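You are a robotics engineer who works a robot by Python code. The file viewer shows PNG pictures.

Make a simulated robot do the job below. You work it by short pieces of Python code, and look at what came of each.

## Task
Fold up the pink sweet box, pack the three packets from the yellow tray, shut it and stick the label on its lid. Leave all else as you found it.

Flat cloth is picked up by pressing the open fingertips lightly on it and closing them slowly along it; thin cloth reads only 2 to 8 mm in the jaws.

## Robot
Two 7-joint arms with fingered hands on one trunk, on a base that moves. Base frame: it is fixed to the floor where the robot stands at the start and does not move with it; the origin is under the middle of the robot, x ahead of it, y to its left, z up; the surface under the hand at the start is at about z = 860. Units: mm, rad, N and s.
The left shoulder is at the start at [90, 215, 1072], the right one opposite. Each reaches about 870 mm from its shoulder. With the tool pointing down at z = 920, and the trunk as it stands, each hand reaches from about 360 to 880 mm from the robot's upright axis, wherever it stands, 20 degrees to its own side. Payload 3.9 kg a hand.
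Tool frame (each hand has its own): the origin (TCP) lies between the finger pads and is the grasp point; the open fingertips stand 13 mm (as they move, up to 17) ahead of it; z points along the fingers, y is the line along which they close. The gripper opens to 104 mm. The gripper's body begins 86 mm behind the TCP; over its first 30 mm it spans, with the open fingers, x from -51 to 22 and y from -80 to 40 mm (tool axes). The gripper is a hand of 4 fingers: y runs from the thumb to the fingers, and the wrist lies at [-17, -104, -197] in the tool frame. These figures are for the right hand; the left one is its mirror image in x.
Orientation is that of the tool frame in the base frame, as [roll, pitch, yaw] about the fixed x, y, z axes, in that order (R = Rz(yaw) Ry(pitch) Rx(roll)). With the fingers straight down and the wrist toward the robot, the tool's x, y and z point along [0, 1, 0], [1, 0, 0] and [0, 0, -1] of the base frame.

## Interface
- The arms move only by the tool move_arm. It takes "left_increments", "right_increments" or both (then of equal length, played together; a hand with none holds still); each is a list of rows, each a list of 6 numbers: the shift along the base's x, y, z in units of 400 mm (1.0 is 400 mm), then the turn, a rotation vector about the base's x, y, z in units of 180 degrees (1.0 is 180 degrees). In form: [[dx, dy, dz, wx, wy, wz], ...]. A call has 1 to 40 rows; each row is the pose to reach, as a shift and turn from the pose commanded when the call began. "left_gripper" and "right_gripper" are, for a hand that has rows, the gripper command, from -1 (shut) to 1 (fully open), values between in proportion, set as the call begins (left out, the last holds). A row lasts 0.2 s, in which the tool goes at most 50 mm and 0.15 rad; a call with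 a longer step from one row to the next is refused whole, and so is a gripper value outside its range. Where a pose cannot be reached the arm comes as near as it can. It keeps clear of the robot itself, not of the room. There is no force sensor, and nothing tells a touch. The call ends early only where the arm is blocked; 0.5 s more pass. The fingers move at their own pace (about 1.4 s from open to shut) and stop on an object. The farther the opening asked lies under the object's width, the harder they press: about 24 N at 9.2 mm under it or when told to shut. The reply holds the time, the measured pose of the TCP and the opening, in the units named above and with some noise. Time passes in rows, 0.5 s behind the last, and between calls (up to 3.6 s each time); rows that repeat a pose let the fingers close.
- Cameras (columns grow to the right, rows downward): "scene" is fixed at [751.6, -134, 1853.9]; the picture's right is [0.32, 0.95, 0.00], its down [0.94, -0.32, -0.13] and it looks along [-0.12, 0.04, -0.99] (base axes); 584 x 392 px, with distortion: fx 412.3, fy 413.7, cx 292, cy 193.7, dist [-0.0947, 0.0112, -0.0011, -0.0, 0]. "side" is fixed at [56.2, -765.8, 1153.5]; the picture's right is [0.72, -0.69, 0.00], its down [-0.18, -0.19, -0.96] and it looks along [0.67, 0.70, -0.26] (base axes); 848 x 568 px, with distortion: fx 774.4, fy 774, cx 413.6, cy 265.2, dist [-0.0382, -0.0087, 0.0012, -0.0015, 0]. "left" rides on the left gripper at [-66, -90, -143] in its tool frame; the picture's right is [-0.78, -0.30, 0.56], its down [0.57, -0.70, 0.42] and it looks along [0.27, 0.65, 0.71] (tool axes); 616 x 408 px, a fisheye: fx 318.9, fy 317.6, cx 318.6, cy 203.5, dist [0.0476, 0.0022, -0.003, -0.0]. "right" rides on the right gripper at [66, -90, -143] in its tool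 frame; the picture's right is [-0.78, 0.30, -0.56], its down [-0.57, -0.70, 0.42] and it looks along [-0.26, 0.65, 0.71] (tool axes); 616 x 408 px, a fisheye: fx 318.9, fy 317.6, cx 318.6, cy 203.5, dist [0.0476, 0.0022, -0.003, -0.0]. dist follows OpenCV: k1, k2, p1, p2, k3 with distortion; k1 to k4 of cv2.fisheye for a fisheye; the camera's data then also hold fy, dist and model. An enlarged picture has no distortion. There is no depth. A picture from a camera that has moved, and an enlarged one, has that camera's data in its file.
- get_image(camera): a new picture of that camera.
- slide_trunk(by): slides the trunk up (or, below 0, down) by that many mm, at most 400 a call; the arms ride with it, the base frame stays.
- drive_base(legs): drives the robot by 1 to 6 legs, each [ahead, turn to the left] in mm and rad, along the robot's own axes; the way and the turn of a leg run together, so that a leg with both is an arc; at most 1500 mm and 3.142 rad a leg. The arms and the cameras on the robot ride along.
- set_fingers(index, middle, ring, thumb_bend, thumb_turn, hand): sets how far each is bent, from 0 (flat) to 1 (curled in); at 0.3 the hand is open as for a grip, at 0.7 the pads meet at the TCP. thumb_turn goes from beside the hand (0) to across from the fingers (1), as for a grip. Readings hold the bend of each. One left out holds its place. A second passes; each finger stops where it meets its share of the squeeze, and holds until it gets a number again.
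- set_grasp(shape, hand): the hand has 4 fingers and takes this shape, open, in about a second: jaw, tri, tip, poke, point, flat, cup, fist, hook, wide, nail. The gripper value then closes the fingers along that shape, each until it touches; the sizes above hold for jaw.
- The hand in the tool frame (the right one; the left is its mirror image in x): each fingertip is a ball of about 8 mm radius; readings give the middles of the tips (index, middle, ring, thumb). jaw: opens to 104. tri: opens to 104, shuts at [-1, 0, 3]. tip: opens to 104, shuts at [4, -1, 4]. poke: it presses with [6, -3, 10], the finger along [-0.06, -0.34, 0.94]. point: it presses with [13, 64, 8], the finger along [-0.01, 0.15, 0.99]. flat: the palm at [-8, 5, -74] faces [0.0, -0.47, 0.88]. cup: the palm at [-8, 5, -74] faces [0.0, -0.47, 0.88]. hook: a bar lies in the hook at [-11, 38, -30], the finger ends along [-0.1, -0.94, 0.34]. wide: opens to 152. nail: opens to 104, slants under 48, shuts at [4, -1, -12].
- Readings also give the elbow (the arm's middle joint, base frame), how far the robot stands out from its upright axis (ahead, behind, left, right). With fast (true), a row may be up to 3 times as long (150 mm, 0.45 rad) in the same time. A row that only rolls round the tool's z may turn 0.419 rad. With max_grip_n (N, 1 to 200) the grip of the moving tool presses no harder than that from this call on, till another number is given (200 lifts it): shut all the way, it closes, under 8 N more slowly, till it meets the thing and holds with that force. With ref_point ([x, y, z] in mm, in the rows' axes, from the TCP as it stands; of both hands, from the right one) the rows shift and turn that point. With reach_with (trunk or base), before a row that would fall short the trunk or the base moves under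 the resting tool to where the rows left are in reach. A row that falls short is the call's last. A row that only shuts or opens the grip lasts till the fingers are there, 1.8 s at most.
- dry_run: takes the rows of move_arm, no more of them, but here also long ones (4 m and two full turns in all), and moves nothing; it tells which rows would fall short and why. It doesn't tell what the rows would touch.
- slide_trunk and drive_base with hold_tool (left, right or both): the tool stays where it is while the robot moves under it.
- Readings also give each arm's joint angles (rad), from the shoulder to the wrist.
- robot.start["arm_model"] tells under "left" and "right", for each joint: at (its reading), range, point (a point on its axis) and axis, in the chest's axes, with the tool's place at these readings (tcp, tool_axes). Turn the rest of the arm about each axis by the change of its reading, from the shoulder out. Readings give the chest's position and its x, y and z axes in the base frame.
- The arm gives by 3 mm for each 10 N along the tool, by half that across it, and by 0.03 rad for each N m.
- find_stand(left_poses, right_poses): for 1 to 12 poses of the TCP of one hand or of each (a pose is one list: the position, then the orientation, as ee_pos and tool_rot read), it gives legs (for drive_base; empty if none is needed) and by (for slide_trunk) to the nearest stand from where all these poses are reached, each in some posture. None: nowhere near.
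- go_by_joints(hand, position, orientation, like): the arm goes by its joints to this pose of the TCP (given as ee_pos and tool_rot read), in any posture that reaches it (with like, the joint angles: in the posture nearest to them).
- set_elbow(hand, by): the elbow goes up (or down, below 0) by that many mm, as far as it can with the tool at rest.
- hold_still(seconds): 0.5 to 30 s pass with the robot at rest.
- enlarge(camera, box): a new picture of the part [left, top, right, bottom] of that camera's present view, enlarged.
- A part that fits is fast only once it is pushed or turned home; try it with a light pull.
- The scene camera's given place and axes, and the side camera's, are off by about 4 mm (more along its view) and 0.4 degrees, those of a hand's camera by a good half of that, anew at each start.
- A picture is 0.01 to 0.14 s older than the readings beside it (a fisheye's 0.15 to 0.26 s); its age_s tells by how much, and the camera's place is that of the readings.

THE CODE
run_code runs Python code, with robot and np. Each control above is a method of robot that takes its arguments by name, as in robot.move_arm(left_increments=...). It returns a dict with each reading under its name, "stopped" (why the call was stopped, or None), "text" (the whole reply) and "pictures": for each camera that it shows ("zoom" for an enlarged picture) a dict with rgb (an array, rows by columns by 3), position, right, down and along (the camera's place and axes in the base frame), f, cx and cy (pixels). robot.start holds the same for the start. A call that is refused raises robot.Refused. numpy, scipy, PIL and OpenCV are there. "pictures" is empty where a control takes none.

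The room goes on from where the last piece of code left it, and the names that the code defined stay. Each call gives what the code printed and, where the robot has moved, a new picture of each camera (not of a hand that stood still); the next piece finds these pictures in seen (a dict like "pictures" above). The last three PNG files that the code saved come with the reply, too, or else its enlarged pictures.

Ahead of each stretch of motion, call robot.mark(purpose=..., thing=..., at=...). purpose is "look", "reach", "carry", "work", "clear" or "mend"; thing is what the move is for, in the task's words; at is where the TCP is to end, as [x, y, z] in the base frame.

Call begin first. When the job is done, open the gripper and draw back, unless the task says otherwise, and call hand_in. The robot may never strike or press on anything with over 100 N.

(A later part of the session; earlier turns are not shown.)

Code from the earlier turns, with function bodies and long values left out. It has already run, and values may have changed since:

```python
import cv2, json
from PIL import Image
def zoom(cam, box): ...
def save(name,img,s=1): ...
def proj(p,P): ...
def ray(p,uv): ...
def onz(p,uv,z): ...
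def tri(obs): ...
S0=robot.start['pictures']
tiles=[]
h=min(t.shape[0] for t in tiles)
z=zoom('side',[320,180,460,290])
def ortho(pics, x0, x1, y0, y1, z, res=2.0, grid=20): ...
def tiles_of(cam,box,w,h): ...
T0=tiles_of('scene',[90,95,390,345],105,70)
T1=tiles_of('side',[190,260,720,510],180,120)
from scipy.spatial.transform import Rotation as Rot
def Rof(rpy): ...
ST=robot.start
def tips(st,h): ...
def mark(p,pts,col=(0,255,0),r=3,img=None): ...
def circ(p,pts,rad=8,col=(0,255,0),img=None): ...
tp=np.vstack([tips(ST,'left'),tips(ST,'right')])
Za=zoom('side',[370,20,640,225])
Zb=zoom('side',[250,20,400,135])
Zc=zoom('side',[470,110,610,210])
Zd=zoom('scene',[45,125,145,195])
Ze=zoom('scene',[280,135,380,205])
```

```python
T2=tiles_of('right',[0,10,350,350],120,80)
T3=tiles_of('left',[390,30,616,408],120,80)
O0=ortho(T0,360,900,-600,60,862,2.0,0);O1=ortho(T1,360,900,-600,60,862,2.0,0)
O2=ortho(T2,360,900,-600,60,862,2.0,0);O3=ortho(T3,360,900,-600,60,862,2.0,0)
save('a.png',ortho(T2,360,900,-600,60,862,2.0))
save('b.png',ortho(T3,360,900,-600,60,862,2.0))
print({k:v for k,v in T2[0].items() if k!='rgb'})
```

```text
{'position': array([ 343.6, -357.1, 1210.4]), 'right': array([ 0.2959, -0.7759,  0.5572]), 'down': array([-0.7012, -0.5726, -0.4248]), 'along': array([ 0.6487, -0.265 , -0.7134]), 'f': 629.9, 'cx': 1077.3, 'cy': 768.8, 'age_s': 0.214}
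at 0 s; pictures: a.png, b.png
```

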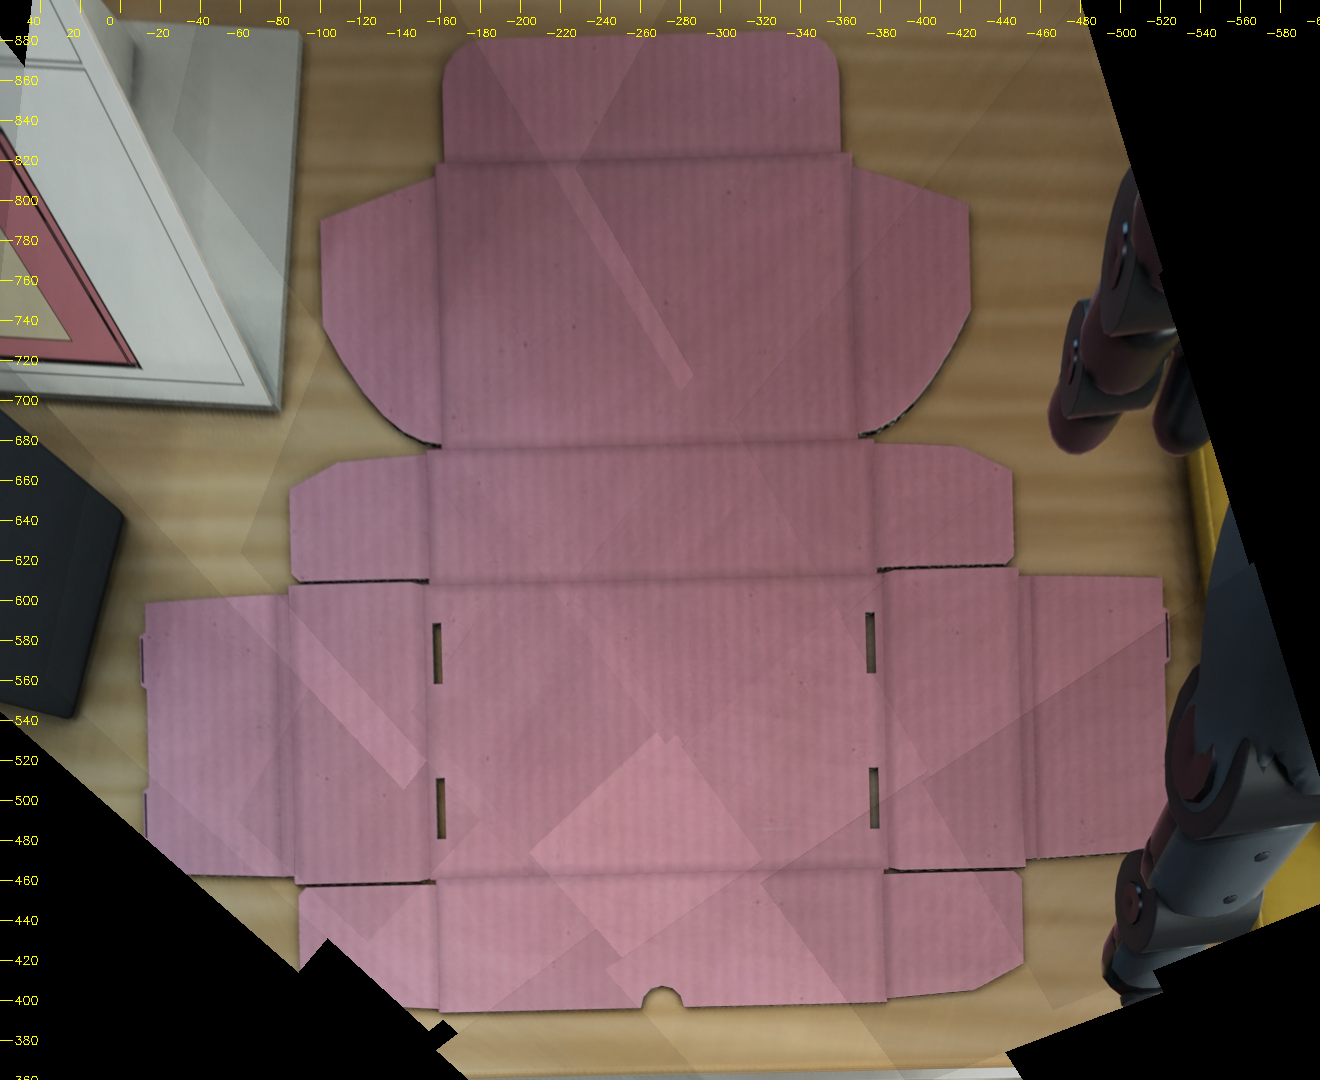

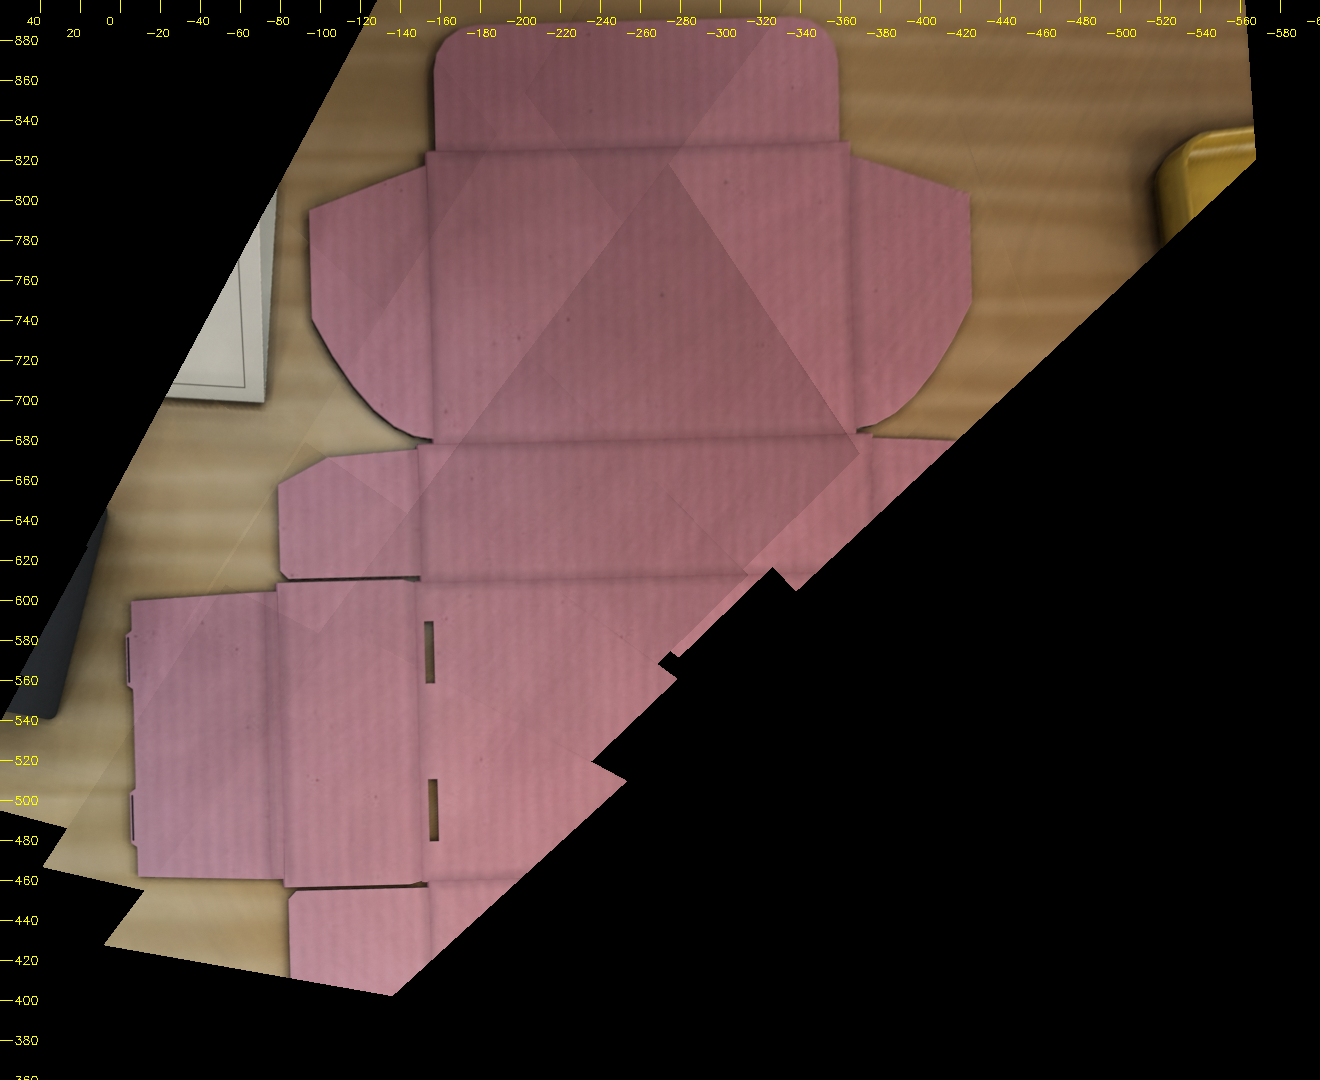

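```python
from scipy.optimize import least_squares
def o2w(c,r,z=862): return np.array([900-r/2,60-c/2,z])
feat=[(449,153),(871,142),(333,212),(991,193),(336,320),(994,301),(303,485),(352,457),(986,440),(1037,464),(453,620),(453,682),(458,778),(458,839),(893,608),(894,670),(897,766),(898,828),(1189,573),(1044,562),(302,583),(311,884),(1051,866),(1049,966),(684,988),(457,442),(880,430),(684,295),(591,320),(541,338),(748,183),(823,680)]
def prep(O):
    L=cv2.cvtColor(O,cv2.COLOR_RGB2LAB).astype(np.float32)
    return cv2.GaussianBlur(L[...,1],(0,0),1.0), cv2.GaussianBlur(L[...,0],(0,0),1.2)
PO=[prep(O) for O in (O0,O1,O2,O3)]
guess=[None,(-16,4),(-20,4),(-23,0)]
obs=[]
for i,(c,r) in enumerate(feat):
    ch=0 if i<27 else 1; w=14 if i<27 else 7
    t=PO[0][ch][r-w:r+w+1,c-w:c+w+1]
    row=[(0,c,r)]
    for k in (1,2,3):
        c1,r1=c+guess[k][0],r+guess[k][1]; s=11
        O=(O0,O1,O2,O3)[k]
        if (O[r1-w-s:r1+w+s+1,c1-w-s:c1+w+s+1].sum(-1)==0).any(): continue
        m=cv2.matchTemplate(PO[k][ch][r1-w-s:r1+w+s+1,c1-w-s:c1+w+s+1],t,cv2.TM_CCOEFF_NORMED)
        m=cv2.resize(m,None,fx=4,fy=4,interpolation=cv2.INTER_CUBIC)
        _,mx,_,loc=cv2.minMaxLoc(m)
        if mx>(0.85 if i<27 else 0.6): row.append((k,c1-s+(loc[0]+.5)/4-.5,r1-s+(loc[1]+.5)/4-.5))
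    obs.append(row)
    print(i,(c,r),[(k,round(a-c,1),round(b-r,1)) for k,a,b in row[1:]])
names=['scene','side','right','left']
def axes(p): return np.stack([p['right'],p['down'],p['along']],1)
def camadj(p,d):
    # d: rot (cam axes) 3, shift (cam axes) 3
    A=axes(p); q=dict(p); A2=A@Rot.from_rotvec(d[:3]).as_matrix()
    q['position']=p['position']+A@d[3:6]; q['right'],q['down'],q['along']=A2.T
    return q
def nrm(p,X):
    v=(np.array(X)-p['position'])@axes(p); return v/np.linalg.norm(v)
OB=[]  # (cam index, unit dir in cam axes, feature idx)
for i,row in enumerate(obs):
    if len(row)<2: continue
    for k,c,r in row: OB.append((k,nrm(S0[names[k]],o2w(c,r)),i))
# fingertip observations
FT=[]
for Z,uv,j,k in [(Za,(224/1.5,772/1.5),7,1),(Za,(664/1.5,680/1.5),4,1),(Za,(775/1.5,705/1.5),5,1),(Za,(890/1.5,700/1.5),6,1),(Zb,(198,513),3,1),(Zb,(626,490),0,1),(Zb,(511,468),2,1),(Zd,(610/1.5,385/1.5),4,0),(Ze,(345/1.5,(1045-587)/1.5),0,0)]:
    FT.append((k,ray(Z,uv)[0]@axes(Z),tp[j]))
def res(x):
    D=x[:24].reshape(4,6); z=x[24]; F=x[25:].reshape(-1,2); out=[]
    C=[camadj(S0[n],D[k]) for k,n in enumerate(names)]
    for k,v,i in OB:
        X=np.array([*F[i],z]); w=axes(C[k])@v; P=C[k]['position']; Y=P+w*(z-P[2])/w[2]
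        out+=list((Y-X)[:2]/(0.7 if k==1 else 0.4))
    for k,v,X in FT:
        w=axes(C[k])@v; out+=list(np.cross(X-C[k]['position'],w)/1.8)
    for k in range(4):
        s=1 if k<2 else 0.6
        out+=list(D[k,:3]/(0.005*s))+list(D[k,3:]/(np.array([3,3,5])*s))
    out+=list(((F-F0)/100).ravel())
    return np.array(out)
F0=np.array([o2w(*f)[:2] for f in feat])
sol=least_squares(res,np.r_[np.zeros(24),862,F0.ravel()],loss='soft_l1')
D=sol.x[:24].reshape(4,6);np.set_printoptions(precision=3,suppress=True,linewidth=150)
print(np.c_[np.degrees(D[:,:3]),D[:,3:]],sol.x[24],np.sqrt(np.mean(sol.fun**2)))
print('sd z',np.sqrt(np.linalg.inv(sol.jac.T@sol.jac)[24,24]))
CAL={n:D[k] for k,n in enumerate(names)}
```

```text
0 (449, 153) [(1, -8.6, 9.6), (2, -13.6, 10.4), (3, -22.6, -1.1)]
1 (871, 142) [(1, -14.4, 10.4), (2, -20.1, 10.9), (3, -22.1, 0.1)]
2 (333, 212) [(1, -9.4, 6.6), (2, -12.6, 8.4), (3, -23.6, -1.6)]
3 (991, 193) [(2, -22.4, 9.4), (3, -21.4, -0.1)]
4 (336, 320) [(1, -10.4, 4.6), (2, -13.4, 5.9), (3, -23.6, -0.4)]
5 (994, 301) [(1, -19.4, 6.4), (2, -22.6, 5.6), (3, -21.6, -0.4)]
6 (303, 485) [(1, -11.4, 4.4), (2, -13.6, 4.6), (3, -24.6, 0.4)]
7 (352, 457) [(1, -11.9, 4.4), (2, -13.6, 4.6), (3, -25.1, 0.4)]
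8 (986, 440) [(1, -19.4, 5.4), (2, -22.6, 6.4)]
9 (1037, 464) [(1, -20.9, 4.4), (2, -24.6, 5.4)]
10 (453, 620) [(1, -14.4, 2.6), (2, -16.6, 2.6), (3, -24.4, 1.4)]
11 (453, 682) [(1, -14.6, 1.9), (2, -16.9, 1.6), (3, -24.6, 0.9)]
12 (458, 778) [(1, -15.4, 1.6), (2, -17.6, 0.6), (3, -24.6, 1.6)]
13 (458, 839) [(1, -15.6, 0.6), (2, -17.6, -0.6), (3, -24.9, 1.9)]
14 (893, 608) [(1, -19.4, 3.4), (2, -23.1, 3.4)]
15 (894, 670) [(1, -19.9, 2.6), (2, -23.4, 2.6)]
16 (897, 766) [(1, -20.6, 1.9), (2, -23.6, 1.6)]
17 (898, 828) [(1, -20.6, 1.4), (2, -23.9, 0.6)]
18 (1189, 573) [(2, -27.4, 4.6)]
19 (1044, 562) [(1, -20.6, 4.4), (2, -25.4, 4.9)]
20 (302, 583) [(1, -9.6, 4.1), (2, -13.1, 3.4), (3, -24.6, 0.6)]
21 (311, 884) [(1, -13.6, -0.1), (2, -15.4, -1.1), (3, -25.4, 2.1)]
22 (1051, 866) [(1, -21.4, 1.4), (2, -26.4, 0.4)]
23 (1049, 966) [(1, -23.6, -0.4), (2, -26.6, -1.4)]
24 (684, 988) [(1, -19.4, -0.6), (2, -21.6, -1.9)]
25 (457, 442) [(2, -14.6, 5.9), (3, -23.6, 0.6)]
26 (880, 430) [(1, -16.4, 6.1), (2, -21.6, 6.4), (3, -23.4, 1.4)]
27 (684, 295) [(1, -14.9, 6.1), (2, -18.4, 7.4), (3, -22.4, -0.6)]
28 (591, 320) [(1, -13.6, 5.6), (2, -17.4, 6.6), (3, -22.6, -0.6)]
29 (541, 338) [(1, -13.4, 5.4), (2, -16.4, 6.6), (3, -22.9, -0.4)]
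30 (748, 183) [(1, -14.6, 7.4), (2, -18.6, 9.1), (3, -21.6, -0.9)]
31 (823, 680) [(1, -19.4, 2.1), (2, -22.4, 2.1)]
[[ 0.124  0.487  0.147  1.535 -1.953  0.408]
 [ 0.108 -0.097 -0.006 -0.695 -0.482 -2.936]
 [ 0.116 -0.089  0.072  2.01   0.404 -4.376]
 [-0.017  0.077  0.067  1.484 -0.701  0.869]] 862.7920352286835 0.3641324168165968
sd z 1.0501111485591157
at 0 s; pictures: none, as the robot has not moved
```

```python
def fix(p,cam): return camadj(p,CAL[cam])
def Z(cam,box): return fix(zoom(cam,box),cam)
def pic(cam): return fix(robot.get_image(camera=cam)['pictures'][cam],cam)
F=sol.x[25:].reshape(-1,2)
sl=F[10:18]; cen=sl.mean(0); d=(F[10:14].mean(0)-F[14:18].mean(0)); yaw=np.arctan2(-d[0],d[1])
d2=(F[0]-F[1]);print('cen',cen,'yaw',np.degrees(yaw),np.degrees(np.arctan2(-d2[0],d2[1])))
def Rz(a): return Rot.from_euler('z',a).as_matrix()
def Rx(a): return Rot.from_euler('x',a).as_matrix()
def Ry(a): return Rot.from_euler('y',a).as_matrix()
for i,f in enumerate(F): print(i,(Rz(-yaw)[:2,:2]@(f-cen)).round(1),end='; ')
def planeview(pics,O,U,V,u0,u1,v0,v1,res=2.0,grid=20):
    # right=+U, up=+V
    us=np.arange(u0,u1,1/res);vs=np.arange(v1,v0,-1/res)
    VV,UU=np.meshgrid(vs,us,indexing='ij')
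    P=np.array(O)+UU.reshape(-1,1)*np.array(U)+VV.reshape(-1,1)*np.array(V)
    out=np.zeros((*UU.shape,3),np.uint8)
    for p in pics:
        uv=proj(p,P).reshape(*UU.shape,2).astype(np.float32);h,w=p['rgb'].shape[:2]
        m=(uv[...,0]>1)&(uv[...,0]<w-2)&(uv[...,1]>1)&(uv[...,1]<h-2)
        im=cv2.remap(p['rgb'],uv[...,0],uv[...,1],cv2.INTER_CUBIC);out[m]=im[m]
    if grid:
        for v in range(int(np.ceil(v0/grid))*grid,int(v1),grid):
            r=int((v1-v)*res); cv2.line(out,(0,r),(12,r),(255,255,0),1); cv2.putText(out,str(v),(14,r+4),0,0.4,(255,255,0),1)
        for u in range(int(np.ceil(u0/grid))*grid,int(u1),grid):
            c=int((u-u0)*res); cv2.line(out,(c,0),(c,12),(255,255,0),1); cv2.putText(out,str(u),(c-10,24),0,0.35,(255,255,0),1)
    return out
T0c=[fix(p,'scene') for p in T0]
Rb=Rz(yaw)
save('a.png',planeview(T0c,[*cen,862.8],-Rb[:,1],Rb[:,0],-10,280,-160,370,3))
T4=[fix(p,'scene') for p in tiles_of('scene',[0,165,160,375],105,70)]
save('b.png',ortho(T4,450,880,-820,-480,885,2.5))
z1=Z('side',[600,400,720,510]); z2=Z('side',[190,205,350,310])
save('c.png',np.vstack([z1['rgb'],z2['rgb']]))
```

```text
cen [ 537.123 -266.132] yaw 1.4076637842974142 1.268509004016643
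0 [287.6 104.6]; 1 [ 287.1 -105.7]; 2 [260.2 163.5]; 3 [ 260.3 -164.7]; 4 [206.3 163.5]; 5 [ 206.9 -164.7]; 6 [124.1 182.4]; 7 [137.5 157.5]; 8 [ 137.2 -158.8]; 9 [ 124.8 -183.5]; 10 [ 54.7 109.4]; 11 [ 23.9 110.3]; 12 [-24.2 109.1]; 13 [-54.5 109.9]; 14 [  54.9 -110. ]; 15 [  24.  -109.6]; 16 [ -24.  -109.8]; 17 [ -54.9 -109.4]; 18 [  68.3 -257.5]; 19 [  75.6 -185.6]; 20 [ 75.2 183.9]; 21 [-75.1 183.8]; 22 [ -75.8 -185. ]; 23 [-125.4 -182.5]; 24 [-131.8   -0.6]; 25 [143.4 104.7]; 26 [ 143.5 -106.1]; 27 [213.9 -10.4]; 28 [202.8  36.3]; 29 [194.4  61.5]; 30 [268.8 -43.9]; 31 [ 20.  -74.1];
at 0 s; pictures: a.png, b.png, c.png
```

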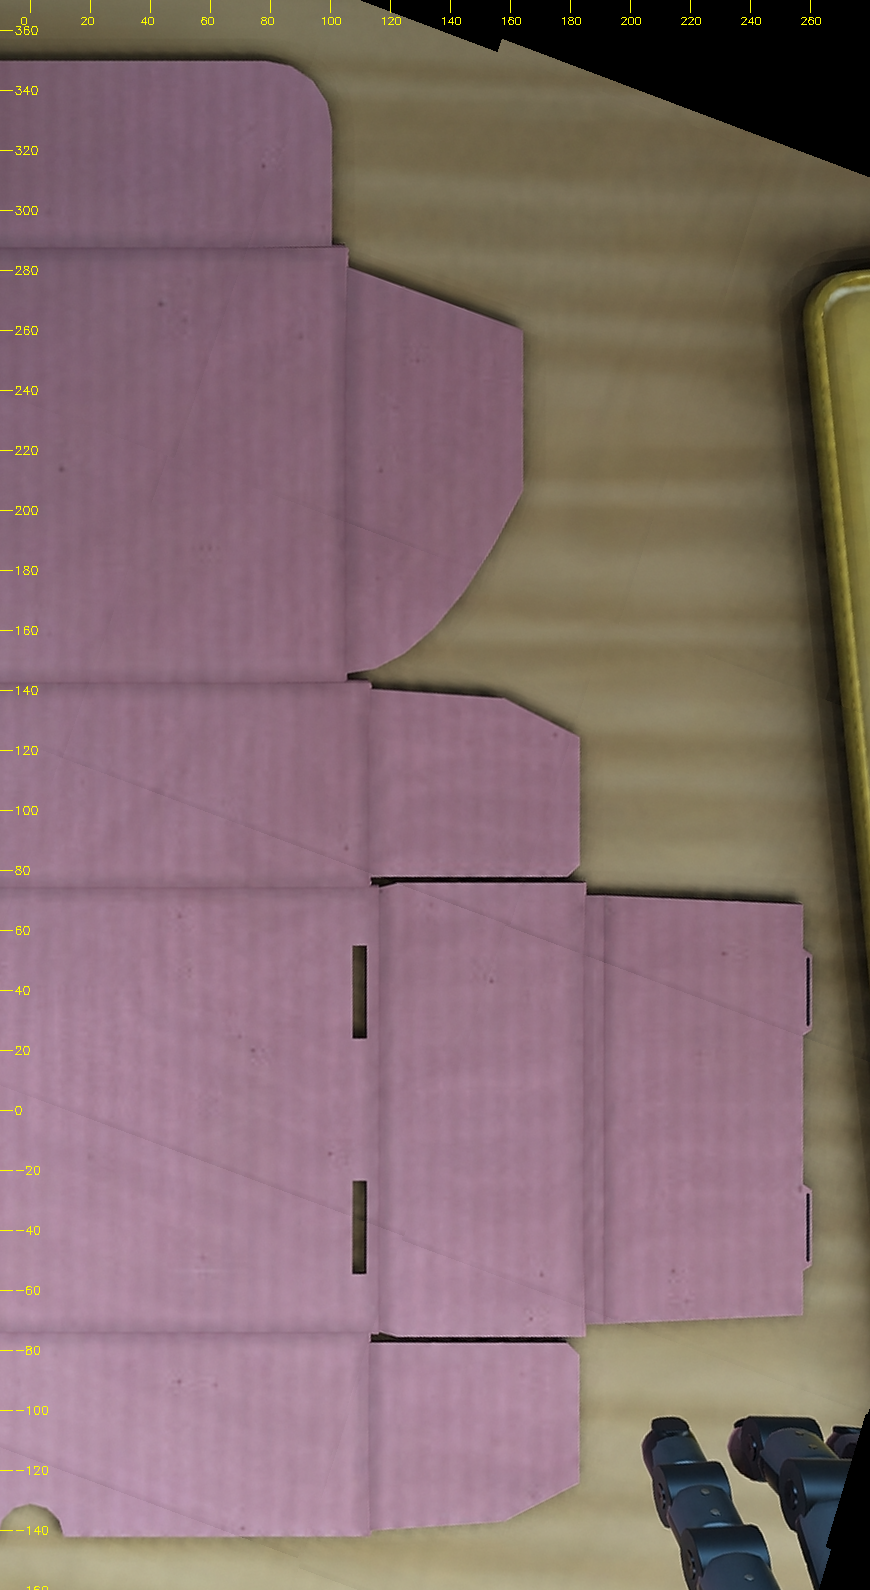

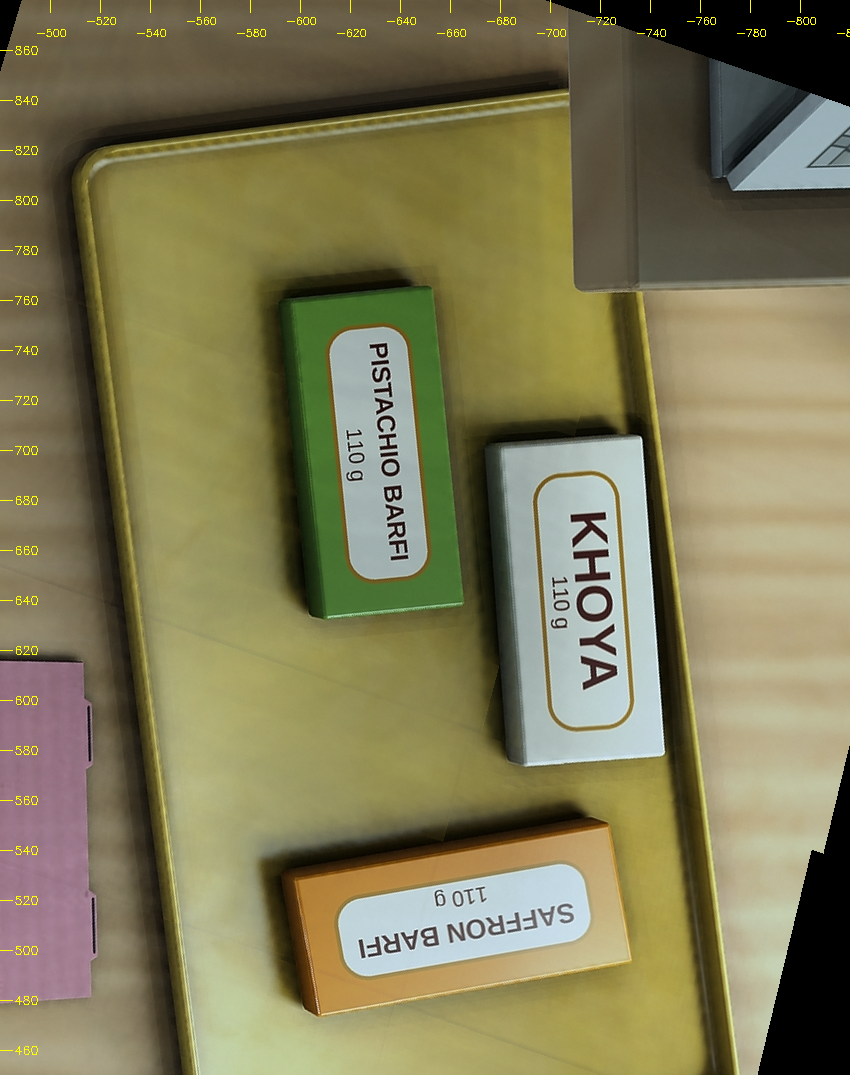

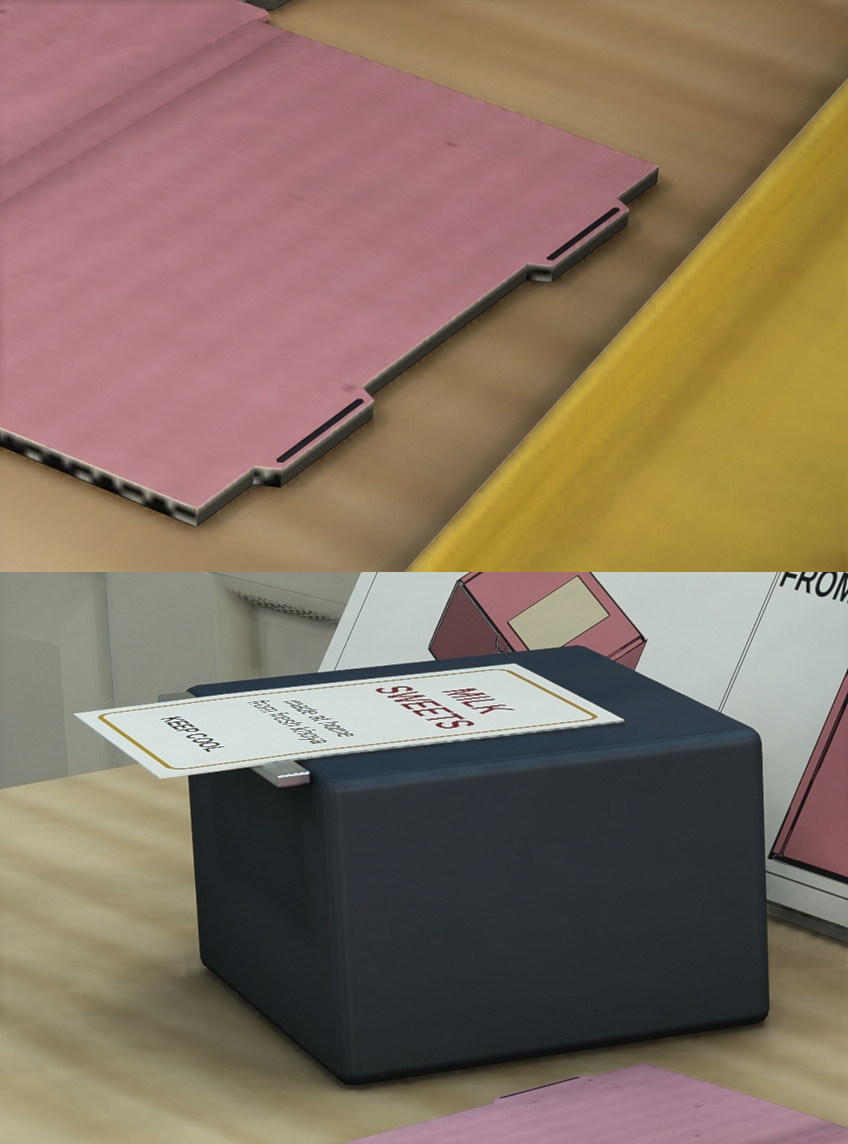

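```python
tpR=tips(ST,'right');tpL=tips(ST,'left')
z1=Z('right',[225,320,345,400]); z2=Z('right',[295,140,415,220])
z3=Z('left',[290,320,410,400]); z4=Z('left',[225,145,345,225])
save('a.png',np.vstack([np.hstack([circ(z1,tpR),circ(z2,tpR)]),np.hstack([circ(z3,tpL),circ(z4,tpL)])]),1.3)
z5=Z('side',[375,165,465,225]); z6=Z('side',[255,85,345,145]); z7=Z('side',[500,150,590,210]); z8=Z('side',[320,80,410,140])
save('b.png',np.vstack([np.hstack([circ(z5,tpR),circ(z6,tpL)]),np.hstack([circ(z7,tpR),circ(z8,tpL)])]))
z9=Z('scene',[220,0,460,200]);z10=Z('scene',[0,10,240,190])
save('c.png',np.vstack([circ(z9,tpL),circ(z10,tpR)]),1.5)
```

```text
at 0 s; pictures: a.png, b.png, c.png
```

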